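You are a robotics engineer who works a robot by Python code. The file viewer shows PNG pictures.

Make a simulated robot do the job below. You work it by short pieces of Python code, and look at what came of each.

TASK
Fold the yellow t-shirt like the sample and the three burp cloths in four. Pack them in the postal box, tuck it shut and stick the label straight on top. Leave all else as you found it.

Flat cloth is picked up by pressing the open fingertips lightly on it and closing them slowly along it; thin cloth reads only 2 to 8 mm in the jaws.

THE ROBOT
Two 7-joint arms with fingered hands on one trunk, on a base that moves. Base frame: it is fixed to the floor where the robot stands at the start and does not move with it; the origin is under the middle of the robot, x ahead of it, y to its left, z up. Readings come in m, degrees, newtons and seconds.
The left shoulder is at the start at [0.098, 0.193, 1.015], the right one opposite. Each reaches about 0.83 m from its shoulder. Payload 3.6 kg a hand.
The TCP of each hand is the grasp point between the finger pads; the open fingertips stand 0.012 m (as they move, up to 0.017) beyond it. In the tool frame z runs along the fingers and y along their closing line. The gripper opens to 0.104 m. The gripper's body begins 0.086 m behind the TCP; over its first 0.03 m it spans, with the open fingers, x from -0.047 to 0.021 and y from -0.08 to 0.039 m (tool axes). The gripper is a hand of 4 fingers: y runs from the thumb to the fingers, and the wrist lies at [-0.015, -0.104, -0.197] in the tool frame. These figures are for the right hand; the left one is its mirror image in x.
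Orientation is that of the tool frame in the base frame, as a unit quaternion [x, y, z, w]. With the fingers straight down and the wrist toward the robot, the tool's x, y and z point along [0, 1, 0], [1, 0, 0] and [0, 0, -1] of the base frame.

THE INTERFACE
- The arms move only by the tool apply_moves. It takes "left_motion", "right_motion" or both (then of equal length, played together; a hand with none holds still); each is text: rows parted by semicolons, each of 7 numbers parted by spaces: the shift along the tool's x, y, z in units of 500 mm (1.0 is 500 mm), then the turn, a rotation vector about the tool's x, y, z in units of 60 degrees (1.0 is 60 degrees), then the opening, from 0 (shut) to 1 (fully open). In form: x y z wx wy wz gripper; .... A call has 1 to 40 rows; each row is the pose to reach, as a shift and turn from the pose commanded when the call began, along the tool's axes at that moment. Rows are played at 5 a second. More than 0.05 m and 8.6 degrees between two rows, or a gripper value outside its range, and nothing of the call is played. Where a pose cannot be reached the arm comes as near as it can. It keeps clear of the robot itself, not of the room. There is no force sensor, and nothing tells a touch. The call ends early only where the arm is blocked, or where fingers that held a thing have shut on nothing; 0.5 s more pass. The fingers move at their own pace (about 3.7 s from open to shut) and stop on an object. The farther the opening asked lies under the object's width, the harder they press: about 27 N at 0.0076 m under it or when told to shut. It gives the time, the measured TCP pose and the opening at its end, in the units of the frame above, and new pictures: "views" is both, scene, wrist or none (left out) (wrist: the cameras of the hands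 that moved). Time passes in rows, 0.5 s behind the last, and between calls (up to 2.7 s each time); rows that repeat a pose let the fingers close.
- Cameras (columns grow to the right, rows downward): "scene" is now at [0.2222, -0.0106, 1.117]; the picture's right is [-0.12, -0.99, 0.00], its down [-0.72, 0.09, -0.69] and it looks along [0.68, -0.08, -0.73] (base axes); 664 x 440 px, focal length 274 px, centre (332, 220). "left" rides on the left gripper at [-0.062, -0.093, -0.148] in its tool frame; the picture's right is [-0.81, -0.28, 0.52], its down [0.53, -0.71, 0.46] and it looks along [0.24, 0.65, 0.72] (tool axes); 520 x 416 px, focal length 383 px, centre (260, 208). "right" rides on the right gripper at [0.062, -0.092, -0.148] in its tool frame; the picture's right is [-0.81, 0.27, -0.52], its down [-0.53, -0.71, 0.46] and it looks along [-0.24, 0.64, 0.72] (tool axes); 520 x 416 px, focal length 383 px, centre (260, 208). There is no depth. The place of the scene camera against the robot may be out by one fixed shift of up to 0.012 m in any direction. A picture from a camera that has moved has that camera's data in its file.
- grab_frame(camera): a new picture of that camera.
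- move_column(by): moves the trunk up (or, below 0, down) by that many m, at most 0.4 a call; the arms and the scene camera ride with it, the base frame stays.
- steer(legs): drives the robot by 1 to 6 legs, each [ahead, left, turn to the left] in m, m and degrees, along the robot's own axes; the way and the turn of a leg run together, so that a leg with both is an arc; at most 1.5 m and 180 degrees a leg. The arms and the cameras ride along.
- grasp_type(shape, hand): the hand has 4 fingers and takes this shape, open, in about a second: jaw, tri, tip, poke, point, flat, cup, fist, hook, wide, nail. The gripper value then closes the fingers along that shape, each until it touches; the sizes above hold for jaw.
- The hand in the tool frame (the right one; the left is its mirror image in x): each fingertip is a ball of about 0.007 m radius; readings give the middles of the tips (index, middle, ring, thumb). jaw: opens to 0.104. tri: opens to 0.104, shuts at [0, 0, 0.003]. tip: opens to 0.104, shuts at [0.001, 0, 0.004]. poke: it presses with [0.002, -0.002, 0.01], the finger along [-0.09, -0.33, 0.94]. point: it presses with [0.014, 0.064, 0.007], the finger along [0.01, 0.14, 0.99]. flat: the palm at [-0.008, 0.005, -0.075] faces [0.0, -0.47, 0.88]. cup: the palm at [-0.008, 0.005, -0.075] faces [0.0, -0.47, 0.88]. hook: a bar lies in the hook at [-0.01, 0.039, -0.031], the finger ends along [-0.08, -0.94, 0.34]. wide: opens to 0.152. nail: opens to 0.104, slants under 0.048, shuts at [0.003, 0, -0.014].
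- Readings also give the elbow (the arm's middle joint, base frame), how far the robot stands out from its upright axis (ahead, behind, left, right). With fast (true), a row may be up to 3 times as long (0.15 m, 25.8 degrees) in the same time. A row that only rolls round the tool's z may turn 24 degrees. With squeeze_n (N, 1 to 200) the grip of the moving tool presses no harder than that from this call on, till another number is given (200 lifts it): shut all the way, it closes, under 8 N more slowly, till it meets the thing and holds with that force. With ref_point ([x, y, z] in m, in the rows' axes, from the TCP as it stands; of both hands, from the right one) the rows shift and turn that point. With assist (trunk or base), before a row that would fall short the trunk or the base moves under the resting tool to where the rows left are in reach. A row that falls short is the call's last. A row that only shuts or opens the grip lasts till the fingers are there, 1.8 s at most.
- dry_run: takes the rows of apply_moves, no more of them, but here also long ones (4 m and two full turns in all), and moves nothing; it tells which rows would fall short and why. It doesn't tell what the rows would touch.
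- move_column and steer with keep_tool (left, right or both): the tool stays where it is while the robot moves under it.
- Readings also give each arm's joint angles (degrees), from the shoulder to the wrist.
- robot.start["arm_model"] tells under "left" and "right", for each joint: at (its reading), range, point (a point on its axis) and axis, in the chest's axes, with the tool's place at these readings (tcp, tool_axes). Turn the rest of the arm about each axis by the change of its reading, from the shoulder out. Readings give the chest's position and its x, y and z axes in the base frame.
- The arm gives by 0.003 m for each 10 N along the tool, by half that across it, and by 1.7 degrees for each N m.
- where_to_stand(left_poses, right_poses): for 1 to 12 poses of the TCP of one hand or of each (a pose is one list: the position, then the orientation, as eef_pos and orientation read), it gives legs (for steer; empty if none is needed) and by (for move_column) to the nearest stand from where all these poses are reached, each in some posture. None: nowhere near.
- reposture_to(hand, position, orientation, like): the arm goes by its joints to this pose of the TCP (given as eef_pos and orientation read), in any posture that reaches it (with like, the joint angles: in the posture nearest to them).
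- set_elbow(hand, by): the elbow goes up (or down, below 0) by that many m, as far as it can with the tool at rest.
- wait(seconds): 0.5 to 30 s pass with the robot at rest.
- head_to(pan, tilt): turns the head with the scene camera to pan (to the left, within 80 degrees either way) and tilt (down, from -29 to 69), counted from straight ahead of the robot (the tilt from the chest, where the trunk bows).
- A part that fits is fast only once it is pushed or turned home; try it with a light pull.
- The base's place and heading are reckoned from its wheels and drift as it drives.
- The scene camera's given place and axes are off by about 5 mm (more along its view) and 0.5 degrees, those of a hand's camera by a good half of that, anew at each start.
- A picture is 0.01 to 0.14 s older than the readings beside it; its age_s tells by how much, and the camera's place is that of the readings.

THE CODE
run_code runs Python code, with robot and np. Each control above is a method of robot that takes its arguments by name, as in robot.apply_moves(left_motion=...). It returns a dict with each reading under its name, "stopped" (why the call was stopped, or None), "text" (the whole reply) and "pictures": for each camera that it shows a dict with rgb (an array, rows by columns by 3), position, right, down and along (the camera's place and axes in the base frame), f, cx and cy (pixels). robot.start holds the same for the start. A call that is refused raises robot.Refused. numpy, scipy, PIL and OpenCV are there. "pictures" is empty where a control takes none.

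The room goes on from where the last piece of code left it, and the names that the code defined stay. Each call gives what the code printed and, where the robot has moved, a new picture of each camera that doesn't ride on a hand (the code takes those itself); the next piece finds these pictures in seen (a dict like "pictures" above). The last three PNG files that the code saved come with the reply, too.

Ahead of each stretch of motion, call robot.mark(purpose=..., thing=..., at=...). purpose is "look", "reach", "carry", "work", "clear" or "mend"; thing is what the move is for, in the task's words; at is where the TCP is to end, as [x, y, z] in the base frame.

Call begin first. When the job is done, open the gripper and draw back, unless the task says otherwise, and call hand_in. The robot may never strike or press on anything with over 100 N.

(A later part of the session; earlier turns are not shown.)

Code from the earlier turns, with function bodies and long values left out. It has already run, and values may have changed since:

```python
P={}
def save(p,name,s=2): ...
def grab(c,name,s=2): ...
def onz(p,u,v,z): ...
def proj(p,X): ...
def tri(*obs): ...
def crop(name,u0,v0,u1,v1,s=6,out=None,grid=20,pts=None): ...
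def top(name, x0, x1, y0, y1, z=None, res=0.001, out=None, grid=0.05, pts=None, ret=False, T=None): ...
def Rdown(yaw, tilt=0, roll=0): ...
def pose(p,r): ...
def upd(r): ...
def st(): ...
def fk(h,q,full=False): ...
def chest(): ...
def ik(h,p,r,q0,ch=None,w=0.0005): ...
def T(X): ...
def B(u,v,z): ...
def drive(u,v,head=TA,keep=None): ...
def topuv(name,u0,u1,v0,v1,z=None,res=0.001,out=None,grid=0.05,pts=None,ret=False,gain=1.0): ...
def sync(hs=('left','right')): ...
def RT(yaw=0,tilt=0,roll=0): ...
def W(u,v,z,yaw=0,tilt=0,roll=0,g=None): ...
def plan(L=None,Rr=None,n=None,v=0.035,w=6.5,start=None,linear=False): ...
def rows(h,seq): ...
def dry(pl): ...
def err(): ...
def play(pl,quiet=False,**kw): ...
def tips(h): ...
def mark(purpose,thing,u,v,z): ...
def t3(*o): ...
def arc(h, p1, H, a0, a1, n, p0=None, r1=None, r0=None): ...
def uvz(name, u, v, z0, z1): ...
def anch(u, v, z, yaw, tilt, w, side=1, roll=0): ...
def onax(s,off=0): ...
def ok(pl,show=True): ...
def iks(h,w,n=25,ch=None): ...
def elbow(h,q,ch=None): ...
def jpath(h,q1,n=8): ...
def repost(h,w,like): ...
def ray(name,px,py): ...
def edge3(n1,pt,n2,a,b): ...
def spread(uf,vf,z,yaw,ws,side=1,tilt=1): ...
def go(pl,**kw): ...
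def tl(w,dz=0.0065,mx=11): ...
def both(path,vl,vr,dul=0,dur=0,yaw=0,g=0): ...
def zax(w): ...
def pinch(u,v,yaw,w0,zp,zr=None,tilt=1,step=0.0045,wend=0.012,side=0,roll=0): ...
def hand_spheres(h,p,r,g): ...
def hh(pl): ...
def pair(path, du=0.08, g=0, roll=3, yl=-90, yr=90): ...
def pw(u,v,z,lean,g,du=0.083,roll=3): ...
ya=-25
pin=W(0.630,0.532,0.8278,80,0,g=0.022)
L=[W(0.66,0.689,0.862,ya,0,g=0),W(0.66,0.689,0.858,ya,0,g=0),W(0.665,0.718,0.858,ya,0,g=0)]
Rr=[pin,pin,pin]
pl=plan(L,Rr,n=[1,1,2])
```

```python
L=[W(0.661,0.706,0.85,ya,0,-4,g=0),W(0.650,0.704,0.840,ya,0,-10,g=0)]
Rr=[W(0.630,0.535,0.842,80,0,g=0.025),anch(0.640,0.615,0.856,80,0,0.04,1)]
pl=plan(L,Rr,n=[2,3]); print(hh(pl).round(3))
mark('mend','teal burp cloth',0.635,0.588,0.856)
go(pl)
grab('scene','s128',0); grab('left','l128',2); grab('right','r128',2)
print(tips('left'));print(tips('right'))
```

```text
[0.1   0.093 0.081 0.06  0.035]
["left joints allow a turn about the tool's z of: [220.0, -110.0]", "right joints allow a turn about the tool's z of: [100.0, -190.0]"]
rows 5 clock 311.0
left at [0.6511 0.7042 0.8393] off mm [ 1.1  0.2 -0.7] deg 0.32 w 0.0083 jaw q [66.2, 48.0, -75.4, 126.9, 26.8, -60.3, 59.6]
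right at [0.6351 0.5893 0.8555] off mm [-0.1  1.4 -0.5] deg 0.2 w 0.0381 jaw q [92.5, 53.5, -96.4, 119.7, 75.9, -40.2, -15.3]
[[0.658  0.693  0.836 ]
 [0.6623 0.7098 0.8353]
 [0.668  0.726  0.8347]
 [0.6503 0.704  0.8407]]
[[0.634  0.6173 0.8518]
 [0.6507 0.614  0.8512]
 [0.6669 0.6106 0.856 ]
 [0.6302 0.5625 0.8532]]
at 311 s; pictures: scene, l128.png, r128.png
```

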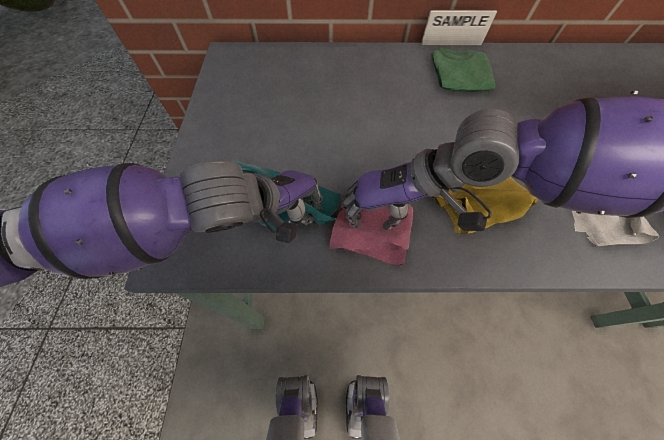

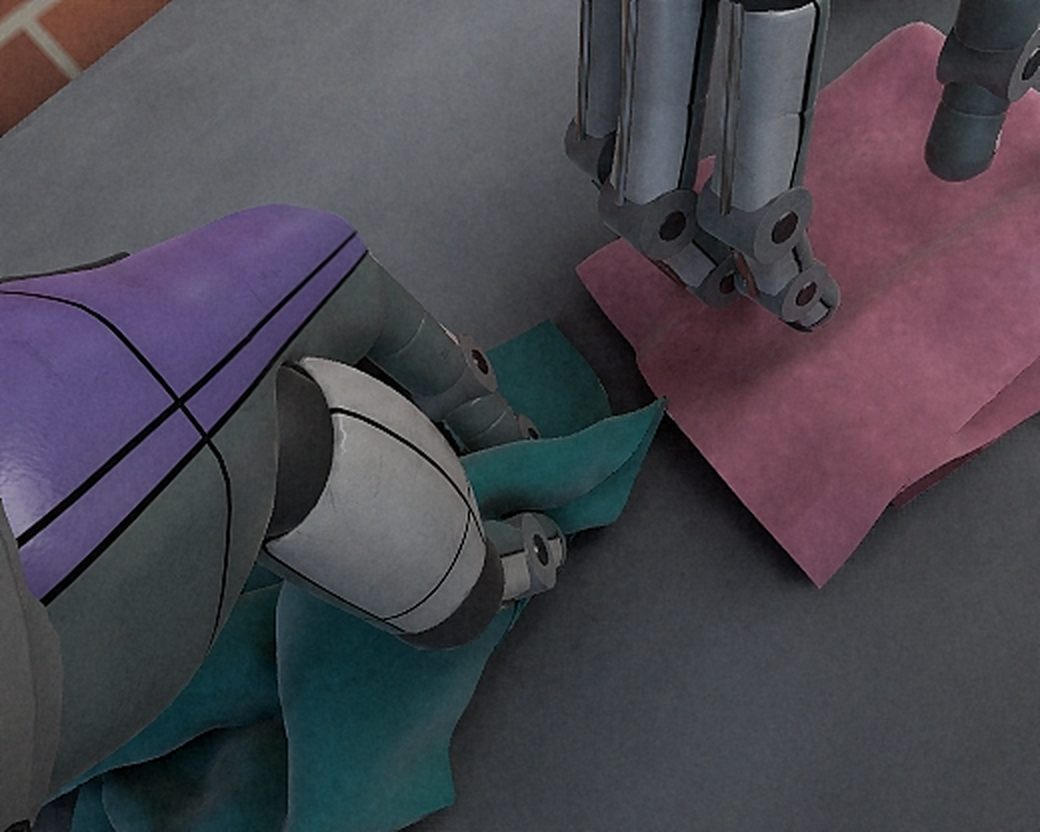

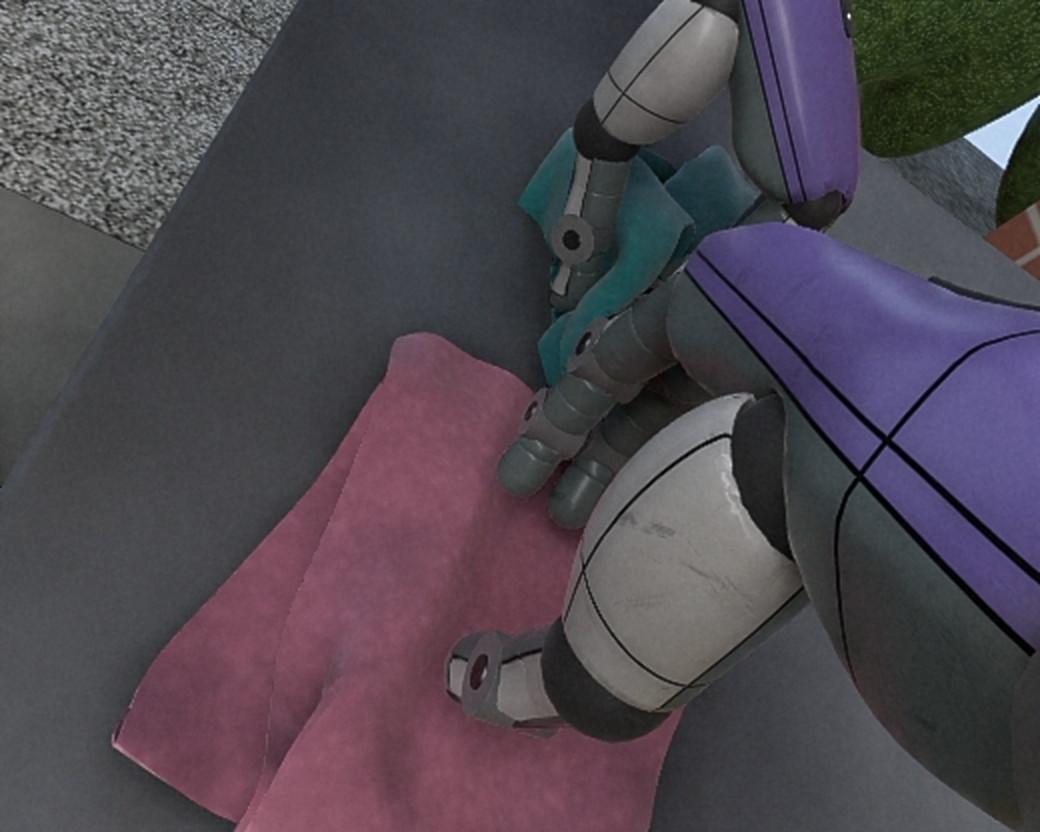

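```python
crop('l128',295,160,375,240,12,out='c1.png',grid=10)
crop('s128',300,190,370,250,14,out='c2.png',grid=10)
for z in (0.83,0.835,0.84,0.845,0.85): print(z,T(onz('l128',333,198.5,z)) if False else onz('l128',333,198.5,z))
```

```text
0.83 [0.5718 0.7243 0.83  ]
0.835 [0.5683 0.7259 0.835 ]
0.84 [0.5648 0.7275 0.84  ]
0.845 [0.5613 0.729  0.845 ]
0.85 [0.5579 0.7306 0.85  ]
at 311 s; pictures: c1.png, c2.png
```

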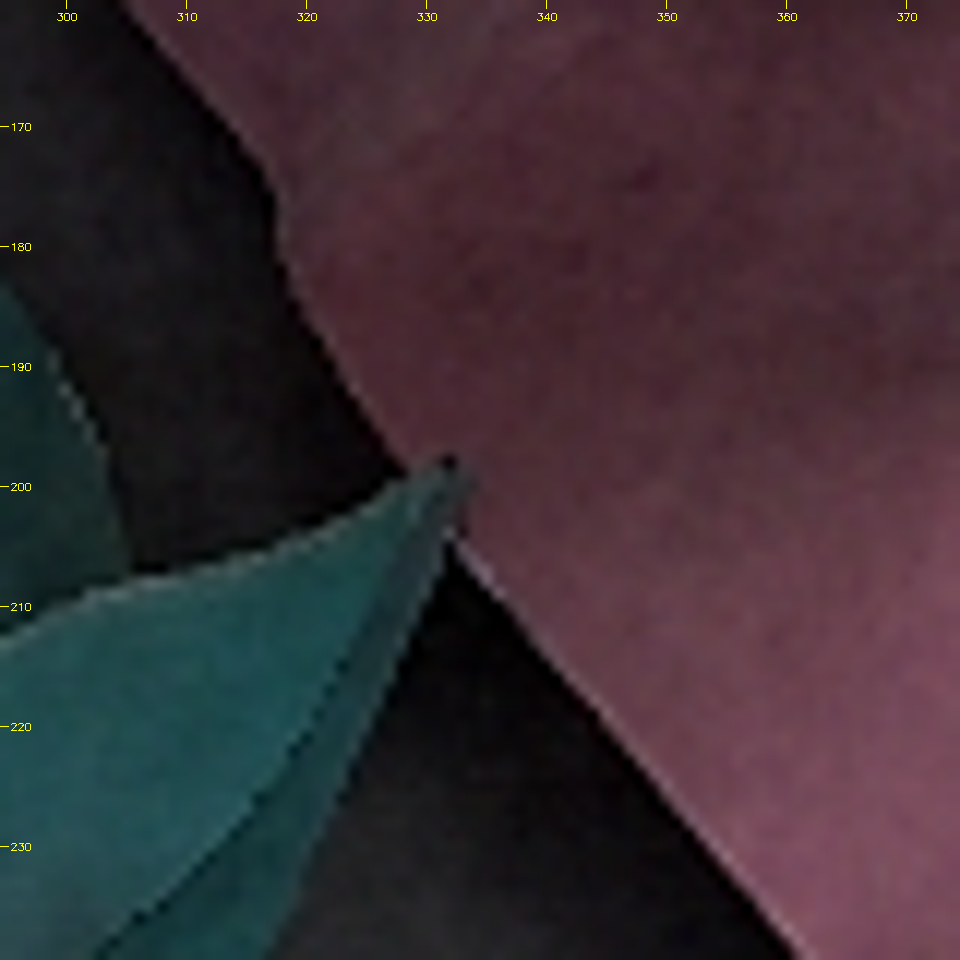

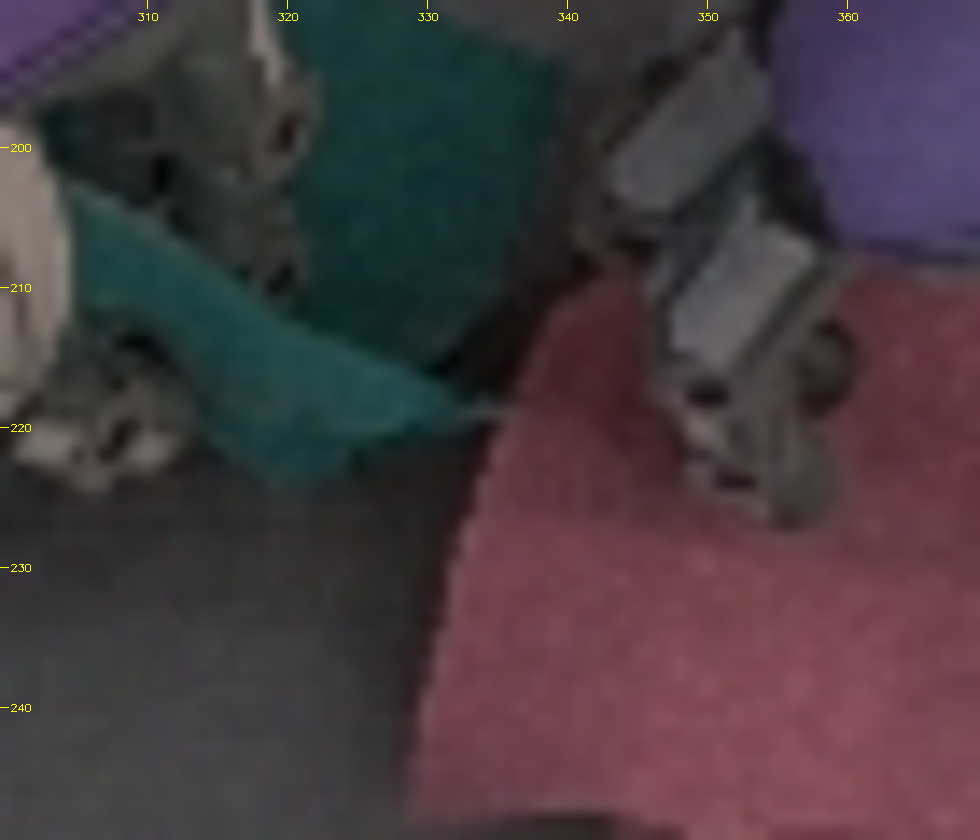

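```python
print(t3(('l128',332,200),('s128',335.5,219)))
for z in (0.83,0.84,0.85): print(z,T(onz('l128',332,200,z)), T(onz('s128',335.5,219,z)))
```

```text
(array([0.6525, 0.6517, 0.8422]), [0.0012, 0.0012])
0.83 [0.659  0.6469 0.83  ] [0.6603 0.6518 0.83  ]
0.84 [0.6525 0.6508 0.84  ] [0.6549 0.652  0.84  ]
0.85 [0.646  0.6547 0.85  ] [0.6496 0.6521 0.85  ]
at 311 s; pictures: none, as the robot has not moved
```

```python
yw=88
# middle finger sits 0.011 to the ring side of the tool's centre line
fu,fv=0.6525-0.011*np.sin(np.radians(yw)),0.650+0.011*np.cos(np.radians(yw))
Rr=[anch(fu,fv,0.858,yw,-1,0.088,1),anch(fu,fv,0.858,yw,-1,0.09,1),anch(fu,fv,0.8288,yw,-1,0.09,1)]+[anch(fu,fv,0.8288,yw,-1,0.09,1)]*2
Lw=W(0.650,0.705,0.843,ya,0,-18,g=0)
L=[Lw,Lw,Lw,Lw,W(0.651,0.733,0.843,ya,0,-18,g=0)]
pl=plan(L,Rr,n=[5,1,3,1,4]); print(hh(pl).round(3))
```

```text
[0.026 0.019 0.018 0.017 0.017 0.018 0.015 0.015 0.015 0.015 0.017 0.022
 0.031 0.043]
at 311 s; pictures: none, as the robot has not moved
```

```python
mark('mend','teal burp cloth',0.651,0.733,0.843)
go(pl)
grab('scene','s129',0); grab('left','l129',2); grab('right','r129',2)
print(tips('left'));print(tips('right'))
```

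```text
["left joints allow a turn about the tool's z of: [20.0, -120.0]", "right joints allow a turn about the tool's z of: [160.0, -180.0]"]
rows 14 clock 314.5
left at [0.651  0.731  0.8413] off mm [-0.  -2.  -1.7] deg 0.48 w 0.0081 jaw q [66.0, 56.5, -74.8, 125.0, 36.4, -45.8, 56.0]
right at [0.6392 0.6016 0.8332] off mm [-0.5  3.6  3.5] deg 0.83 w 0.0921 jaw q [90.8, 48.7, -96.7, 113.1, 83.0, -40.6, -29.3]
[[0.6592 0.7183 0.84  ]
 [0.662  0.736  0.8361]
 [0.6677 0.752  0.8331]
 [0.65   0.7294 0.8424]]
[[0.6347 0.6538 0.829 ]
 [0.6524 0.6583 0.8293]
 [0.6697 0.6532 0.8321]
 [0.6369 0.5525 0.8291]]
at 316 s; pictures: scene, l129.png, r129.png
```

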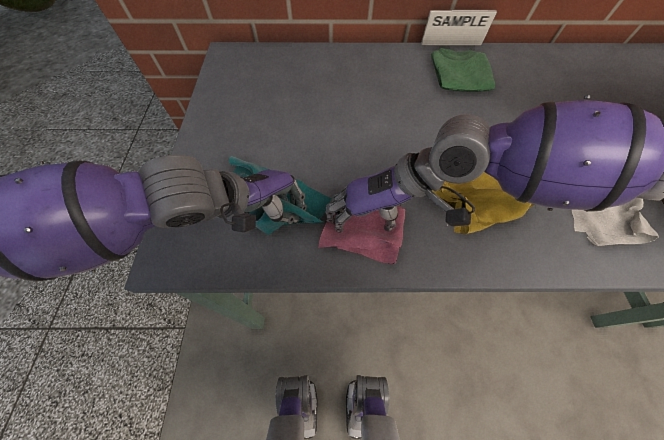

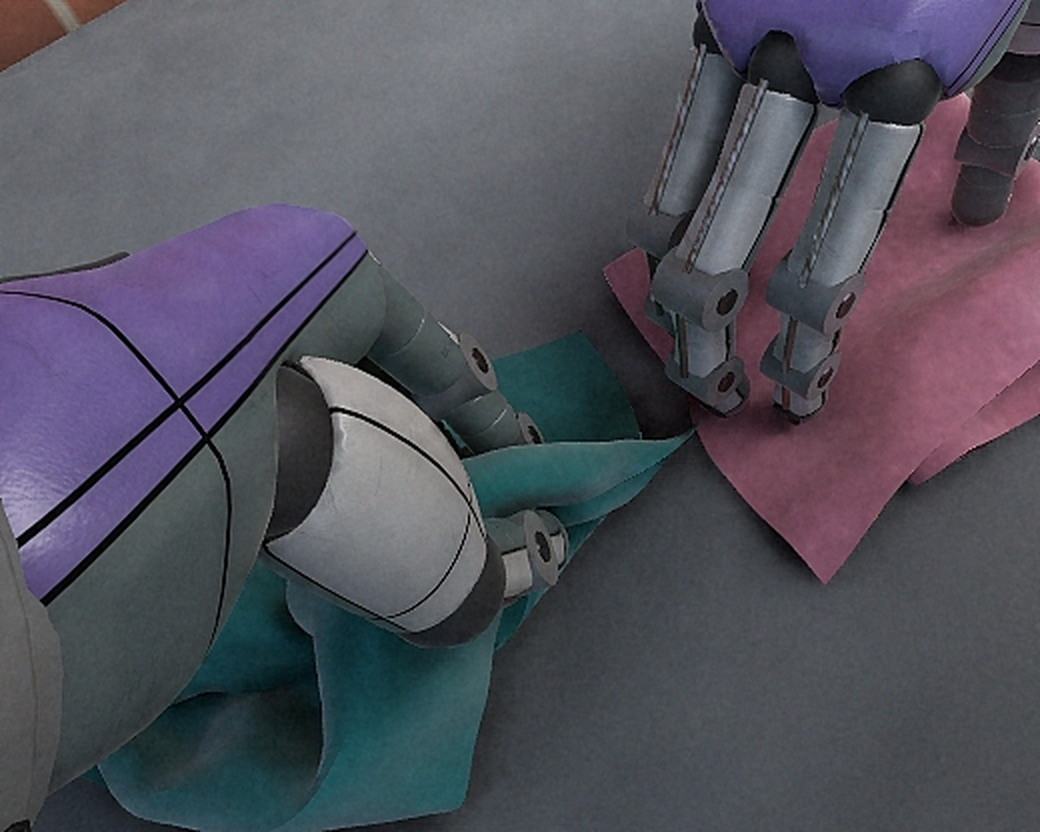

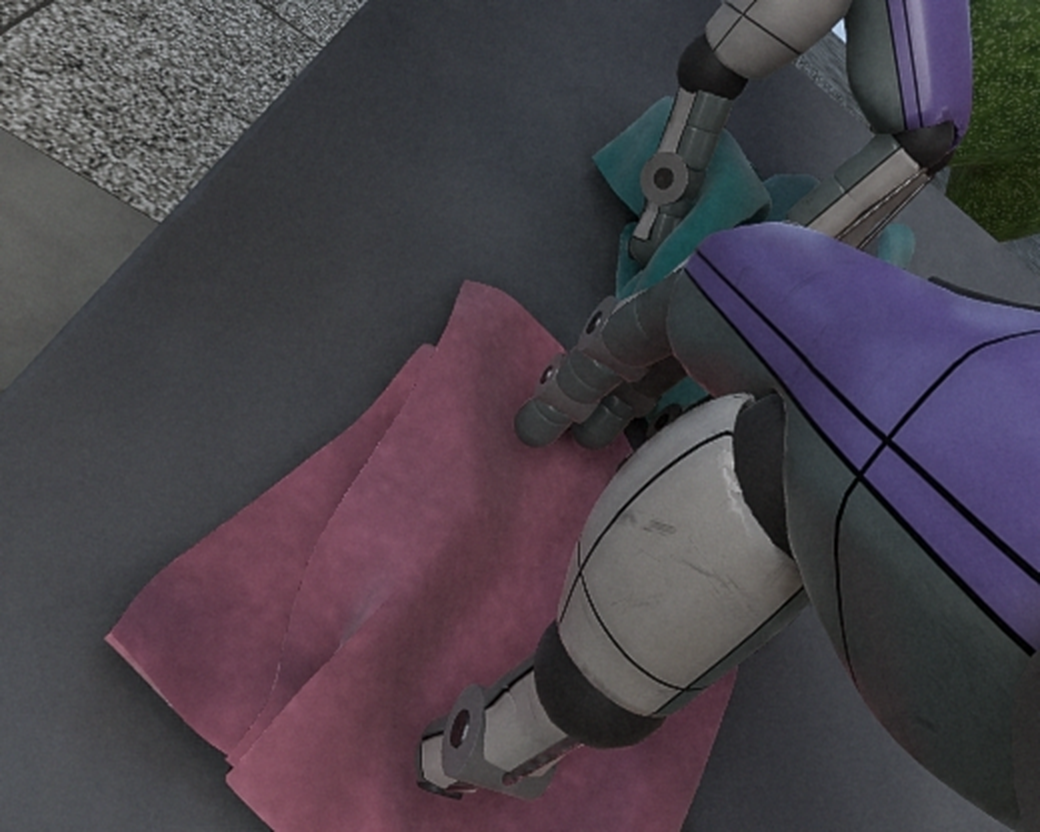

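```python
crop('l113',265,85,315,145,16,out='c1.png',grid=10)
crop('r104',185,5,235,45,20,out='c2.png',grid=10)
crop('l129',310,180,390,250,12,out='c3.png',grid=10)
```

```text
at 316 s; pictures: c1.png, c2.png, c3.png
```

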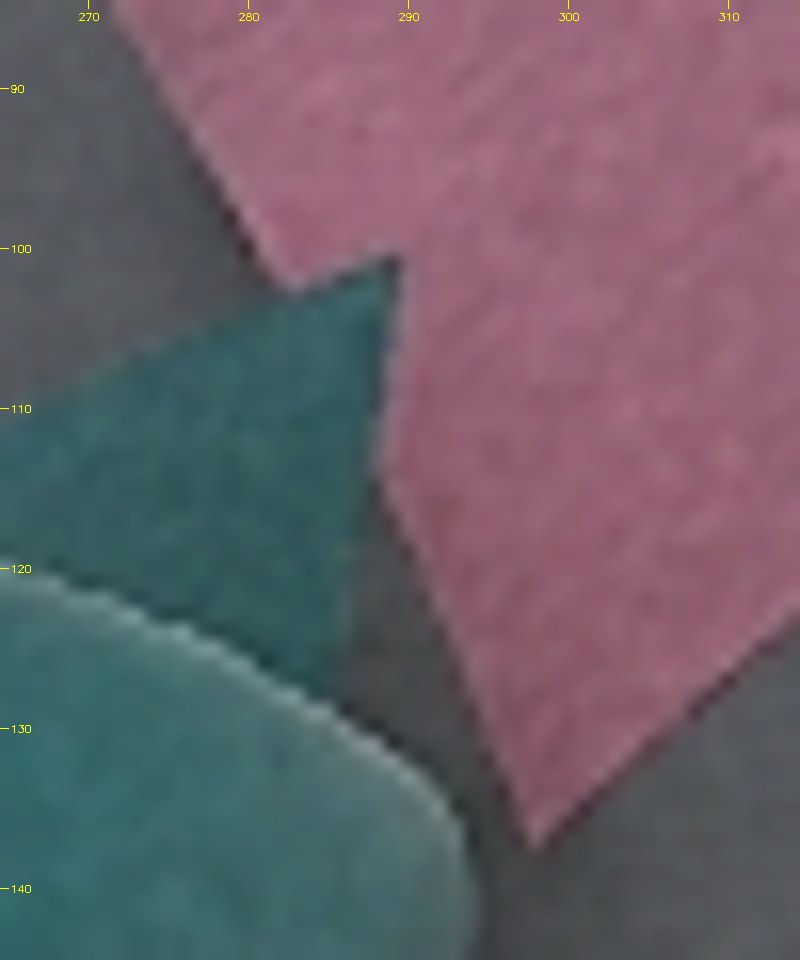

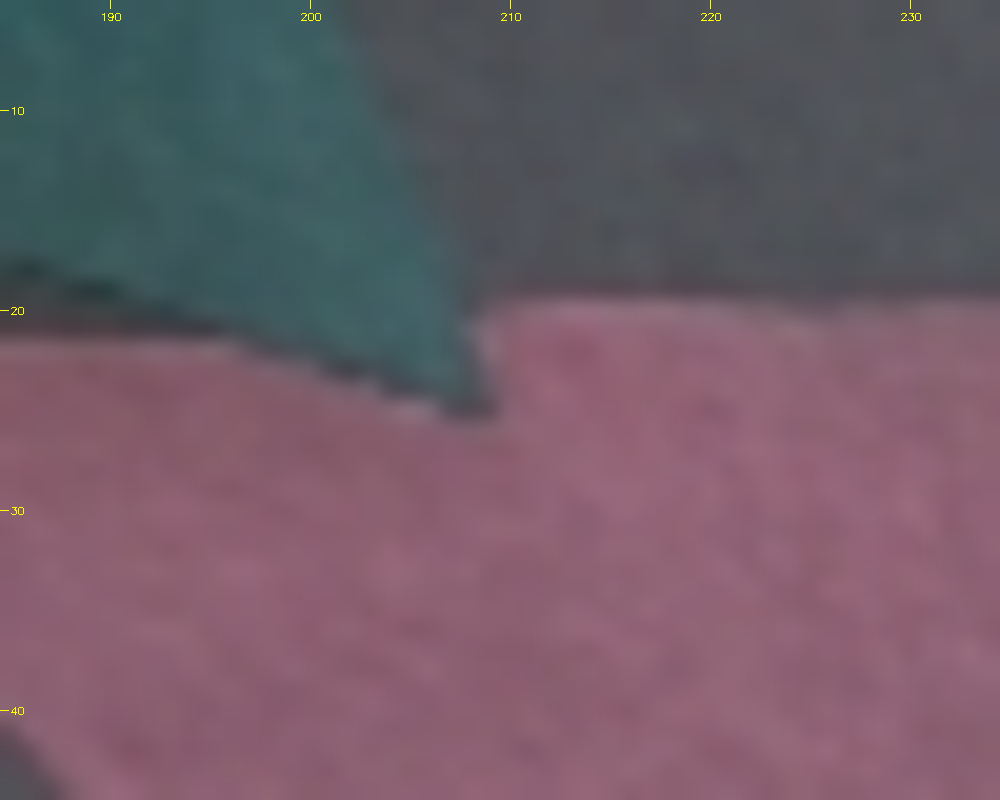

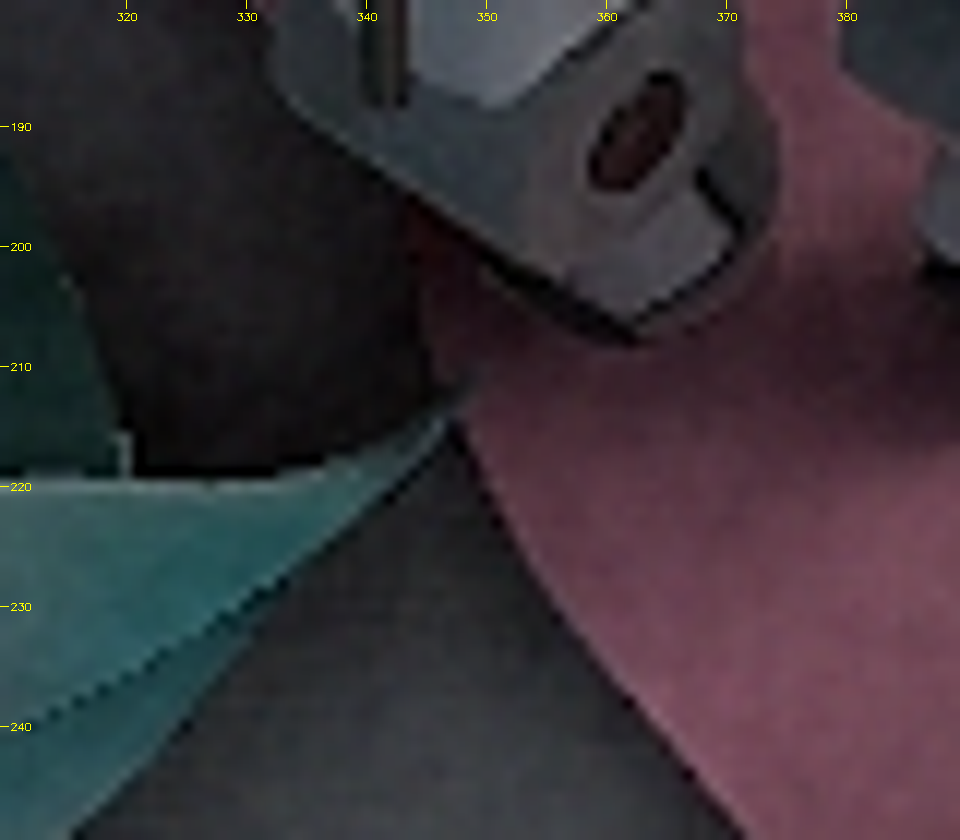

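```python
Rp=anch(fu,fv,0.8238,yw,-1,0.09,1)
Rr=[Rp,Rp,Rp]
L=[W(0.651,0.733,0.843,ya,0,-18,g=0),W(0.651,0.733,0.843,ya,0,-18,g=0),W(0.651,0.765,0.846,ya,0,-18,g=0)]
pl=plan(L,Rr,n=[1,1,3])
mark('mend','teal burp cloth',0.651,0.765,0.846)
go(pl,squeeze_n=19)
grab('scene','s130',0); grab('left','l130',2); grab('right','r130',2)
print(tips('left'));print(tips('right'))
```

```text
["left joints allow a turn about the tool's z of: [20.0, -130.0]", "right joints allow a turn about the tool's z of: [120.0, -180.0]"]
rows 5 clock 317.2
left at [0.6496 0.7596 0.844 ] off mm [-1.4 -5.4 -2. ] deg 0.66 w 0.0036 jaw q [66.2, 61.9, -74.6, 125.3, 40.8, -41.3, 52.0]
right at [0.6402 0.605  0.8329] off mm [0.5 7.  8.2] deg 0.77 w 0.0855 jaw q [90.8, 47.9, -96.6, 112.7, 82.6, -40.8, -28.6]
[[0.661  0.7472 0.8413]
 [0.6581 0.7669 0.8385]
 [0.6644 0.7808 0.8348]
 [0.6493 0.7529 0.8476]]
[[0.6361 0.6528 0.8284]
 [0.6533 0.6617 0.8289]
 [0.6682 0.6479 0.8325]
 [0.639  0.5617 0.8281]]
at 317 s; pictures: scene, l130.png, r130.png
```

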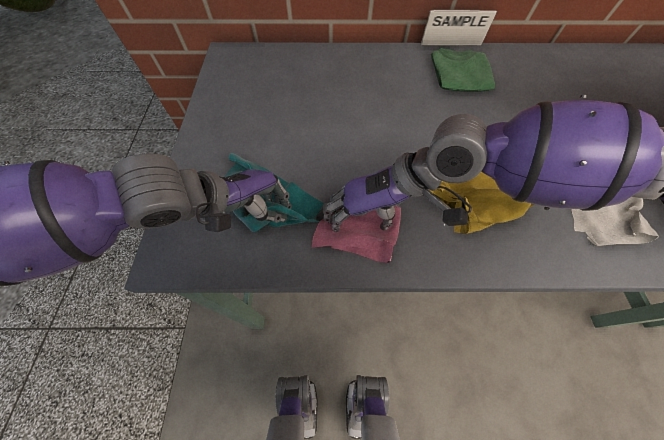

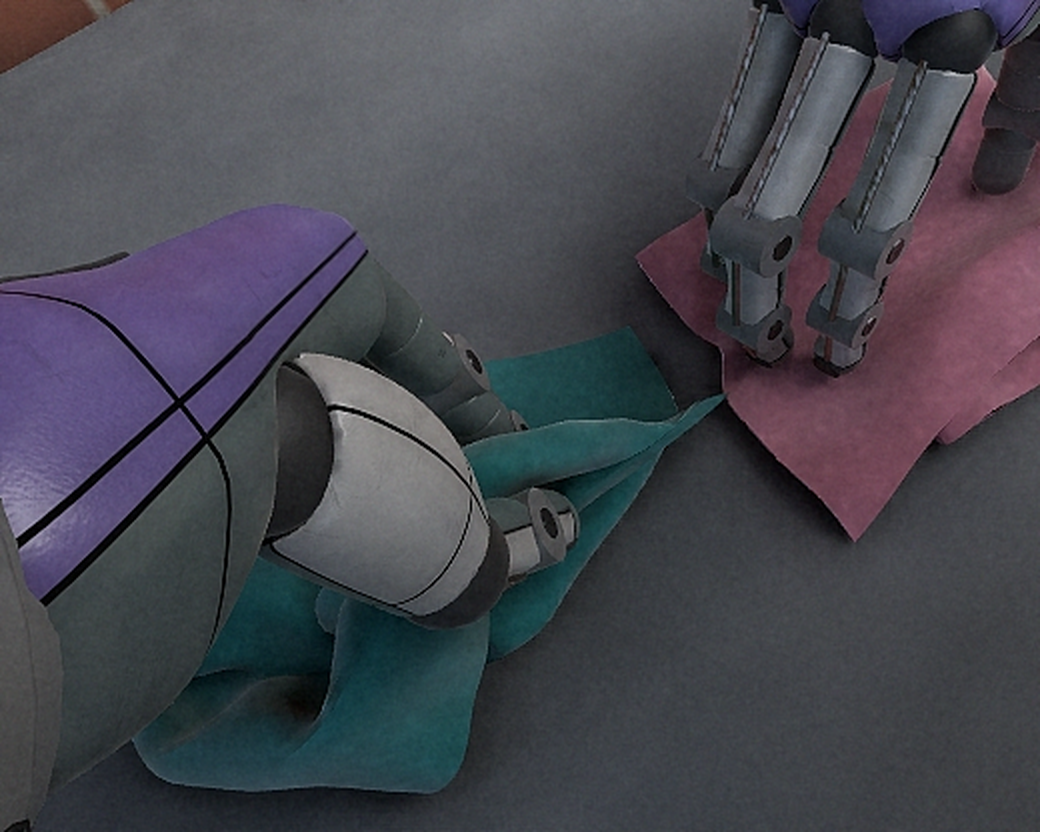

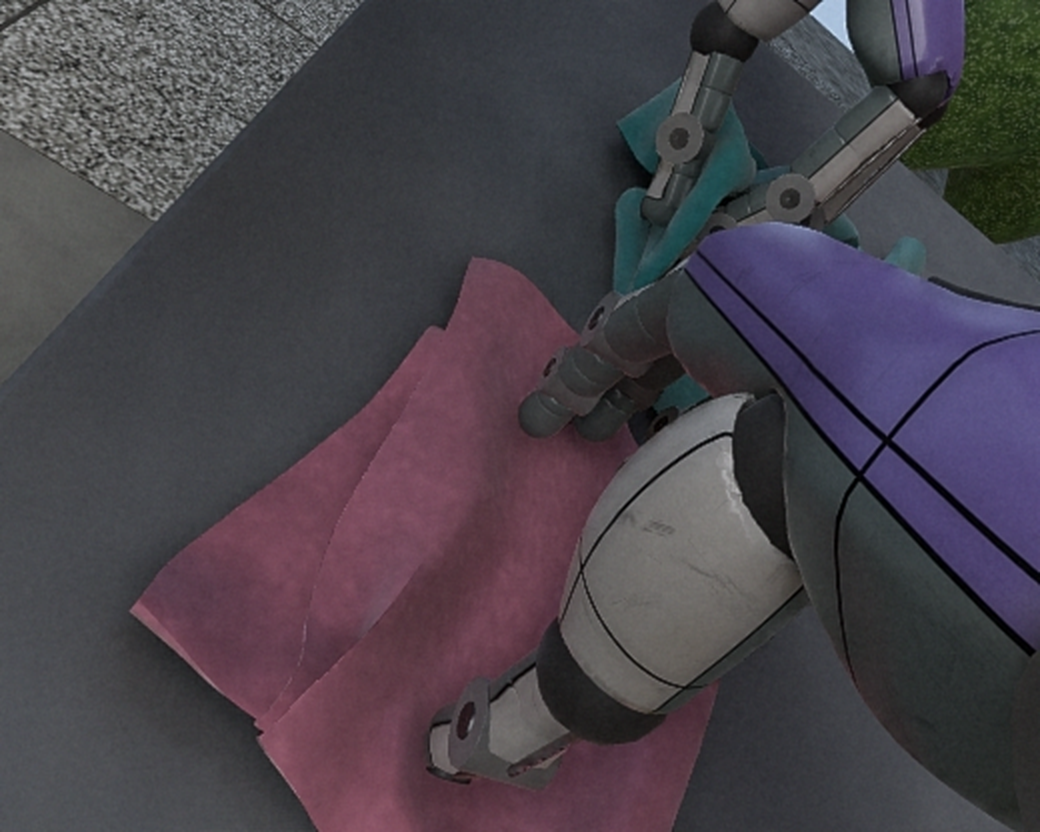

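```python
grab('left','l131',0); grab('left','l132',0); grab('left','l133',0)
from PIL import Image
a=np.mean([P[k]['rgb'].astype(float) for k in ('l130','l131','l132','l133')],axis=0)
im=Image.fromarray(np.clip(a[175:225,325:385]*1.8,0,255).astype(np.uint8)).resize((1080,900),Image.BICUBIC); im.save('c1.png')
a=P['l127']['rgb'].astype(float)
im=Image.fromarray(np.clip(a[170:220,335:395]*1.5,0,255).astype(np.uint8)).resize((1080,900),Image.BICUBIC); im.save('c2.png')
a=P['l128']['rgb'].astype(float)
im=Image.fromarray(np.clip(a[180:230,300:360]*2.2,0,255).astype(np.uint8)).resize((1080,900),Image.BICUBIC); im.save('c3.png')
```

```text
at 317 s; pictures: c1.png, c2.png, c3.png
```

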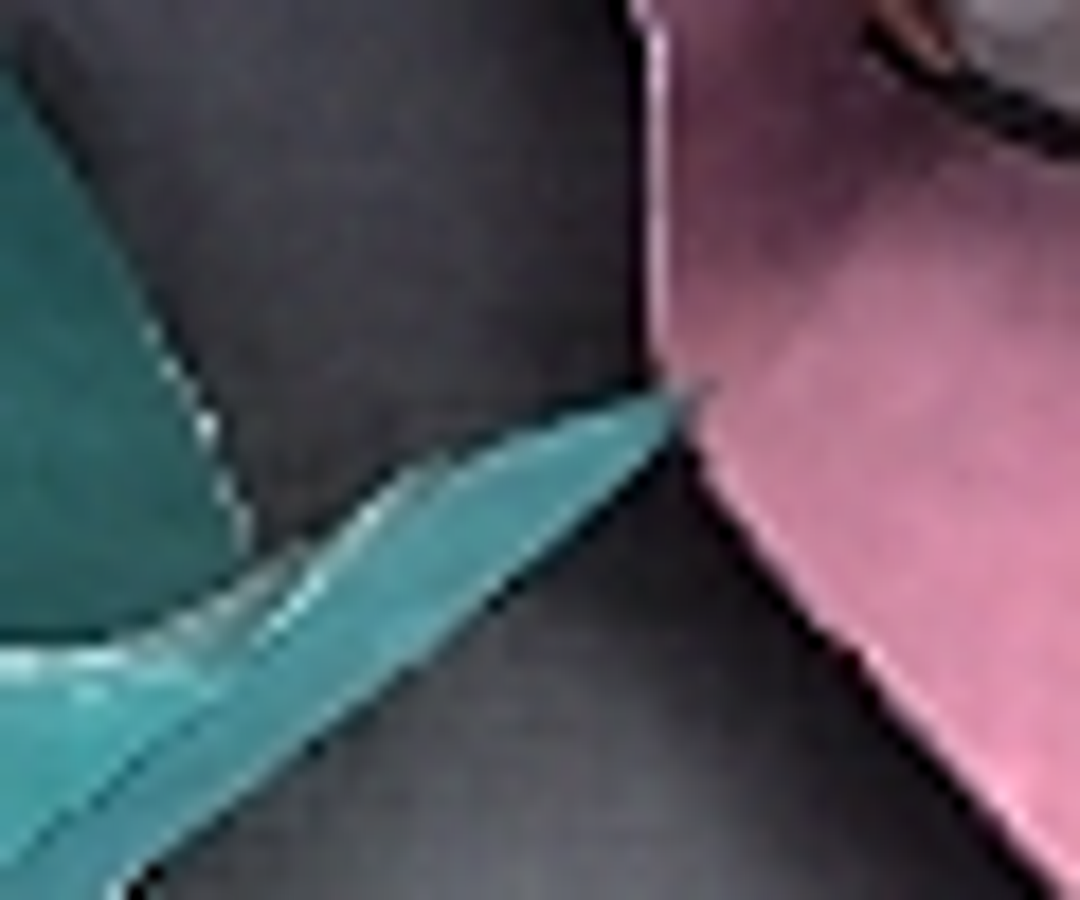

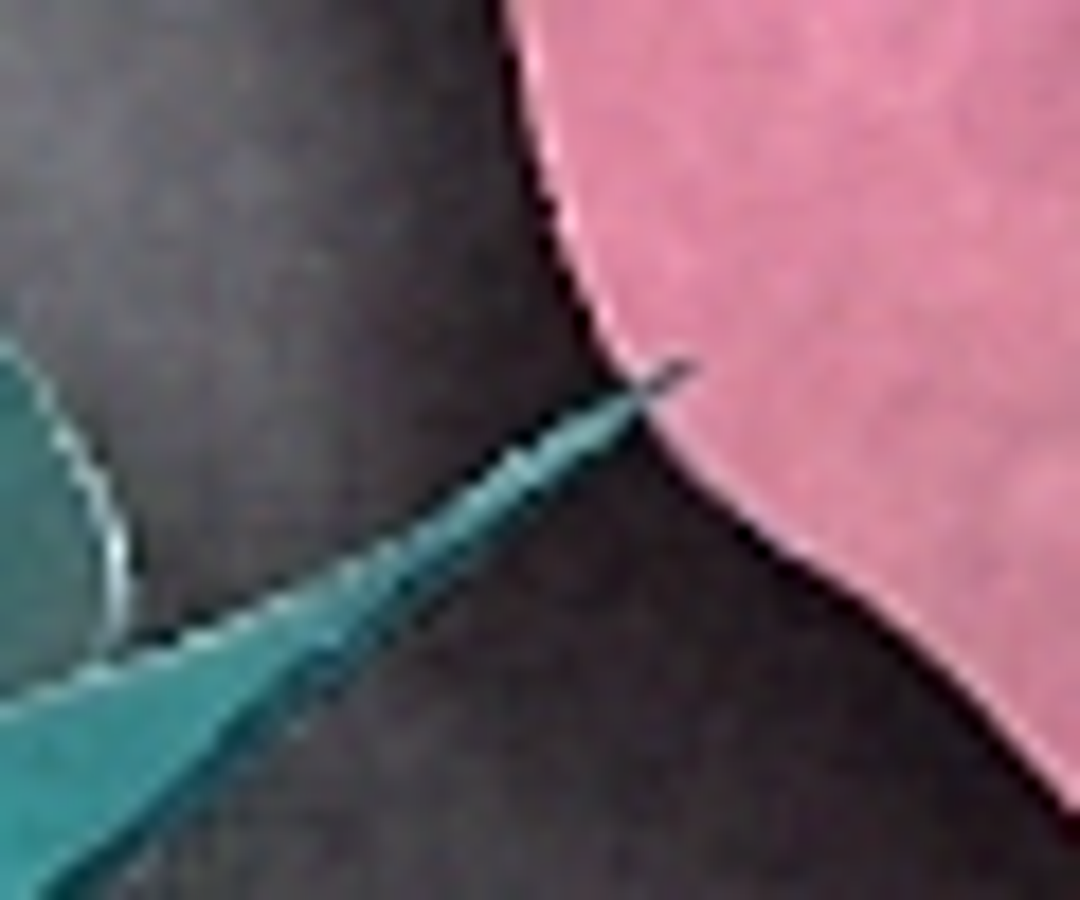

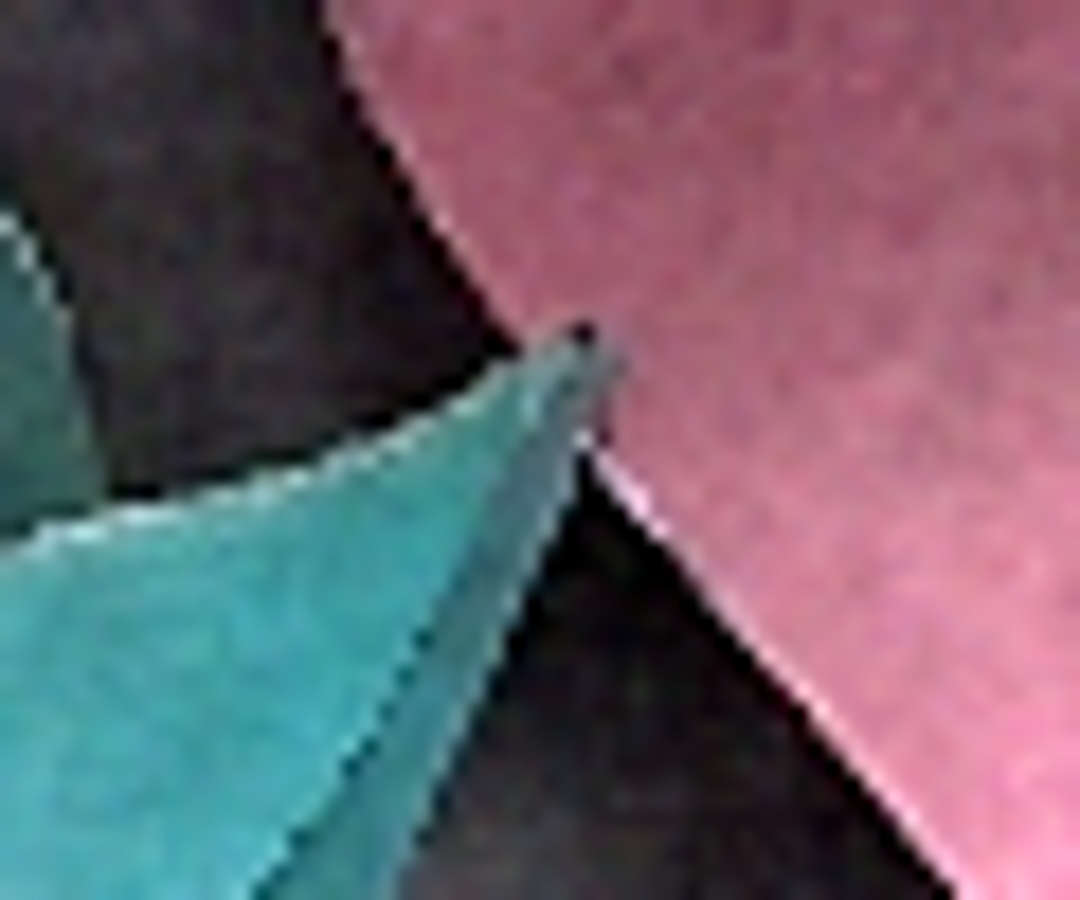

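```python
Rp=anch(fu,fv,0.8210,yw,-1,0.09,1)
Rr=[Rp,Rp,Rp]
L=[W(0.651,0.765,0.846,ya,0,-18,g=0),W(0.651,0.783,0.852,ya,0,-18,g=0),W(0.64,0.776,0.885,ya,0,-18,g=0)]
pl=plan(L,Rr,n=[1,1,2])
mark('mend','teal burp cloth',0.64,0.776,0.885)
go(pl)
grab('scene','s134',0); grab('left','l134',2); grab('right','r134',2)
print(tips('left'));print(tips('right'))
```

```text
["left joints allow a turn about the tool's z of: [20.0, -120.0]", "right joints allow a turn about the tool's z of: [120.0, -180.0]"]
rows 4 clock 318.6
left at [0.6382 0.7718 0.8798] off mm [-1.8 -4.2 -5.2] deg 0.3 w 0.0016 jaw q [68.6, 66.9, -72.6, 131.5, 45.5, -44.4, 51.8]
right at [0.6403 0.6064 0.8336] off mm [ 0.7  8.5 11.7] deg 1.27 w 0.0849 jaw q [90.6, 48.0, -96.5, 112.8, 82.7, -40.4, -29.2]
[[0.649  0.7588 0.8762]
 [0.6449 0.7794 0.8752]
 [0.6522 0.7951 0.871 ]
 [0.6402 0.7617 0.8846]]
[[0.6356 0.654  0.8296]
 [0.6519 0.6656 0.8317]
 [0.6681 0.6499 0.8324]
 [0.641  0.5665 0.8295]]
at 319 s; pictures: scene, l134.png, r134.png
```

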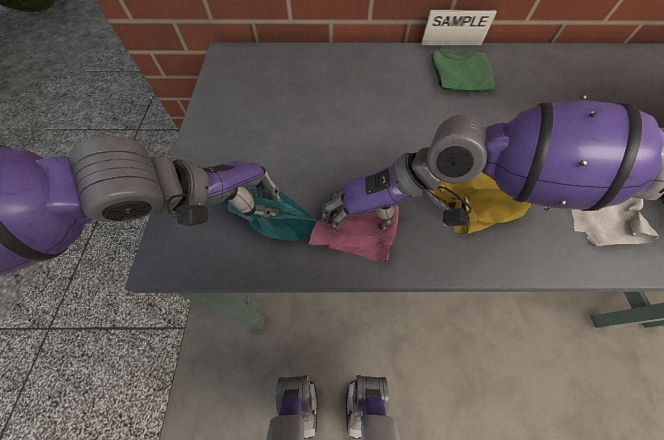

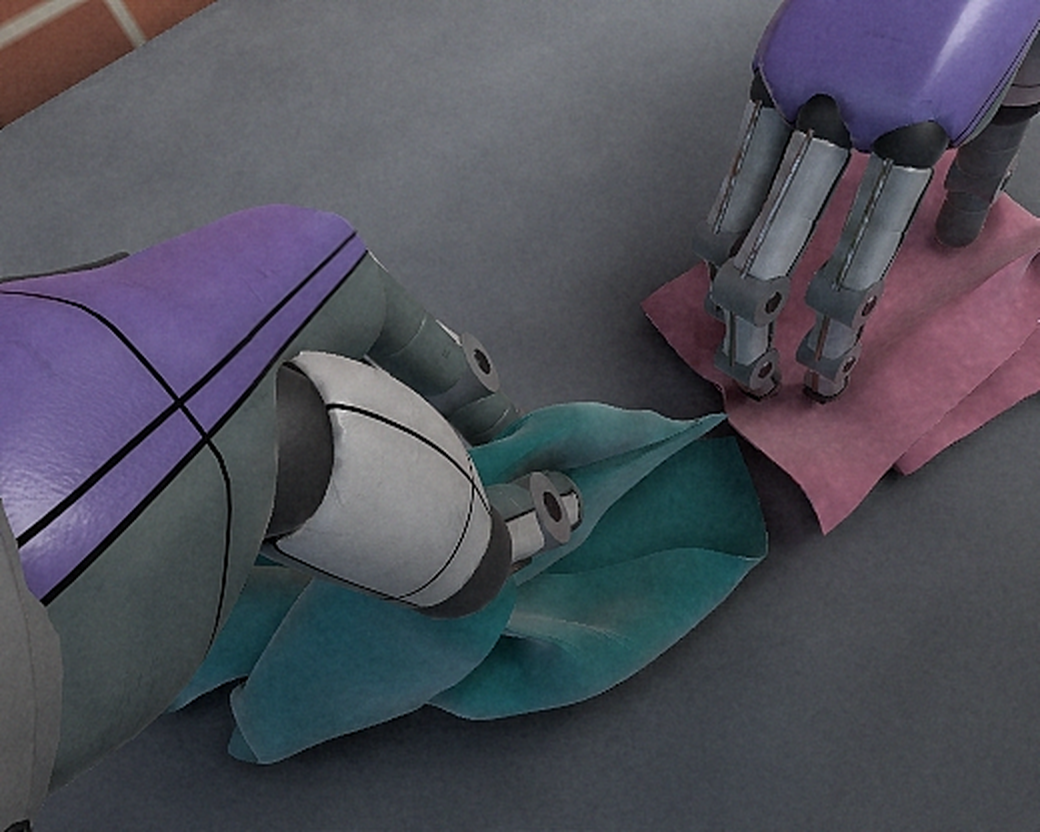

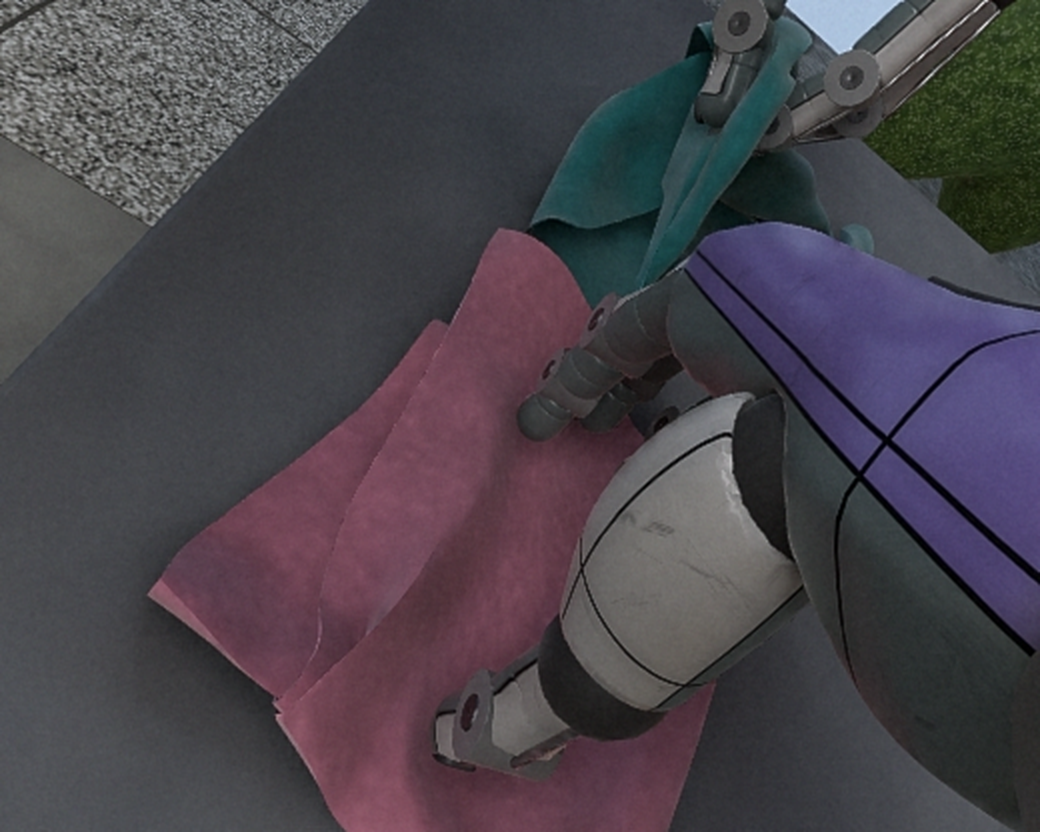

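```python
Rp=anch(fu,fv,0.8265,yw,-1,0.09,1)
Rr=[anch(fu,fv,0.8235,yw,-1,0.09,1),Rp,Rp]
L=[W(0.62,0.757,0.868,ya,0,-18,g=0),W(0.592,0.735,0.862,ya+5,0,-18,g=0),W(0.575,0.715,0.86,ya+5,0,-18,g=0)]
pl=plan(L,Rr,n=[2,2,2]); print(hh(pl).round(3))
mark('mend','teal burp cloth',0.575,0.715,0.86)
if hh(pl).min()>0.008: go(pl,squeeze_n=13)
grab('scene','s135',0); grab('left','l135',2); grab('right','r135',2)
print(tips('left'));print(tips('right'))
```

```text
[0.079 0.068 0.059 0.051 0.045 0.041]
["left joints allow a turn about the tool's z of: [40.0, -90.0]", "right joints allow a turn about the tool's z of: [120.0, -180.0]"]
rows 6 clock 320.5
left at [0.5762 0.7153 0.8589] off mm [ 1.2  0.3 -1.1] deg 0.4 w 0.0001 jaw q [56.8, 57.8, -74.5, 141.3, 18.1, -59.1, 72.8]
right at [0.6396 0.6017 0.8326] off mm [-0.   3.7  5.2] deg 0.68 w 0.0844 jaw q [90.5, 48.5, -96.5, 112.6, 83.3, -40.7, -29.7]
[[0.586  0.7038 0.8555]
 [0.5821 0.7235 0.8543]
 [0.5867 0.7394 0.8507]
 [0.5772 0.7076 0.8623]]
[[0.6353 0.6477 0.8286]
 [0.6523 0.6542 0.8286]
 [0.6684 0.6433 0.8328]
 [0.6394 0.5552 0.8287]]
at 321 s; pictures: scene, l135.png, r135.png
```

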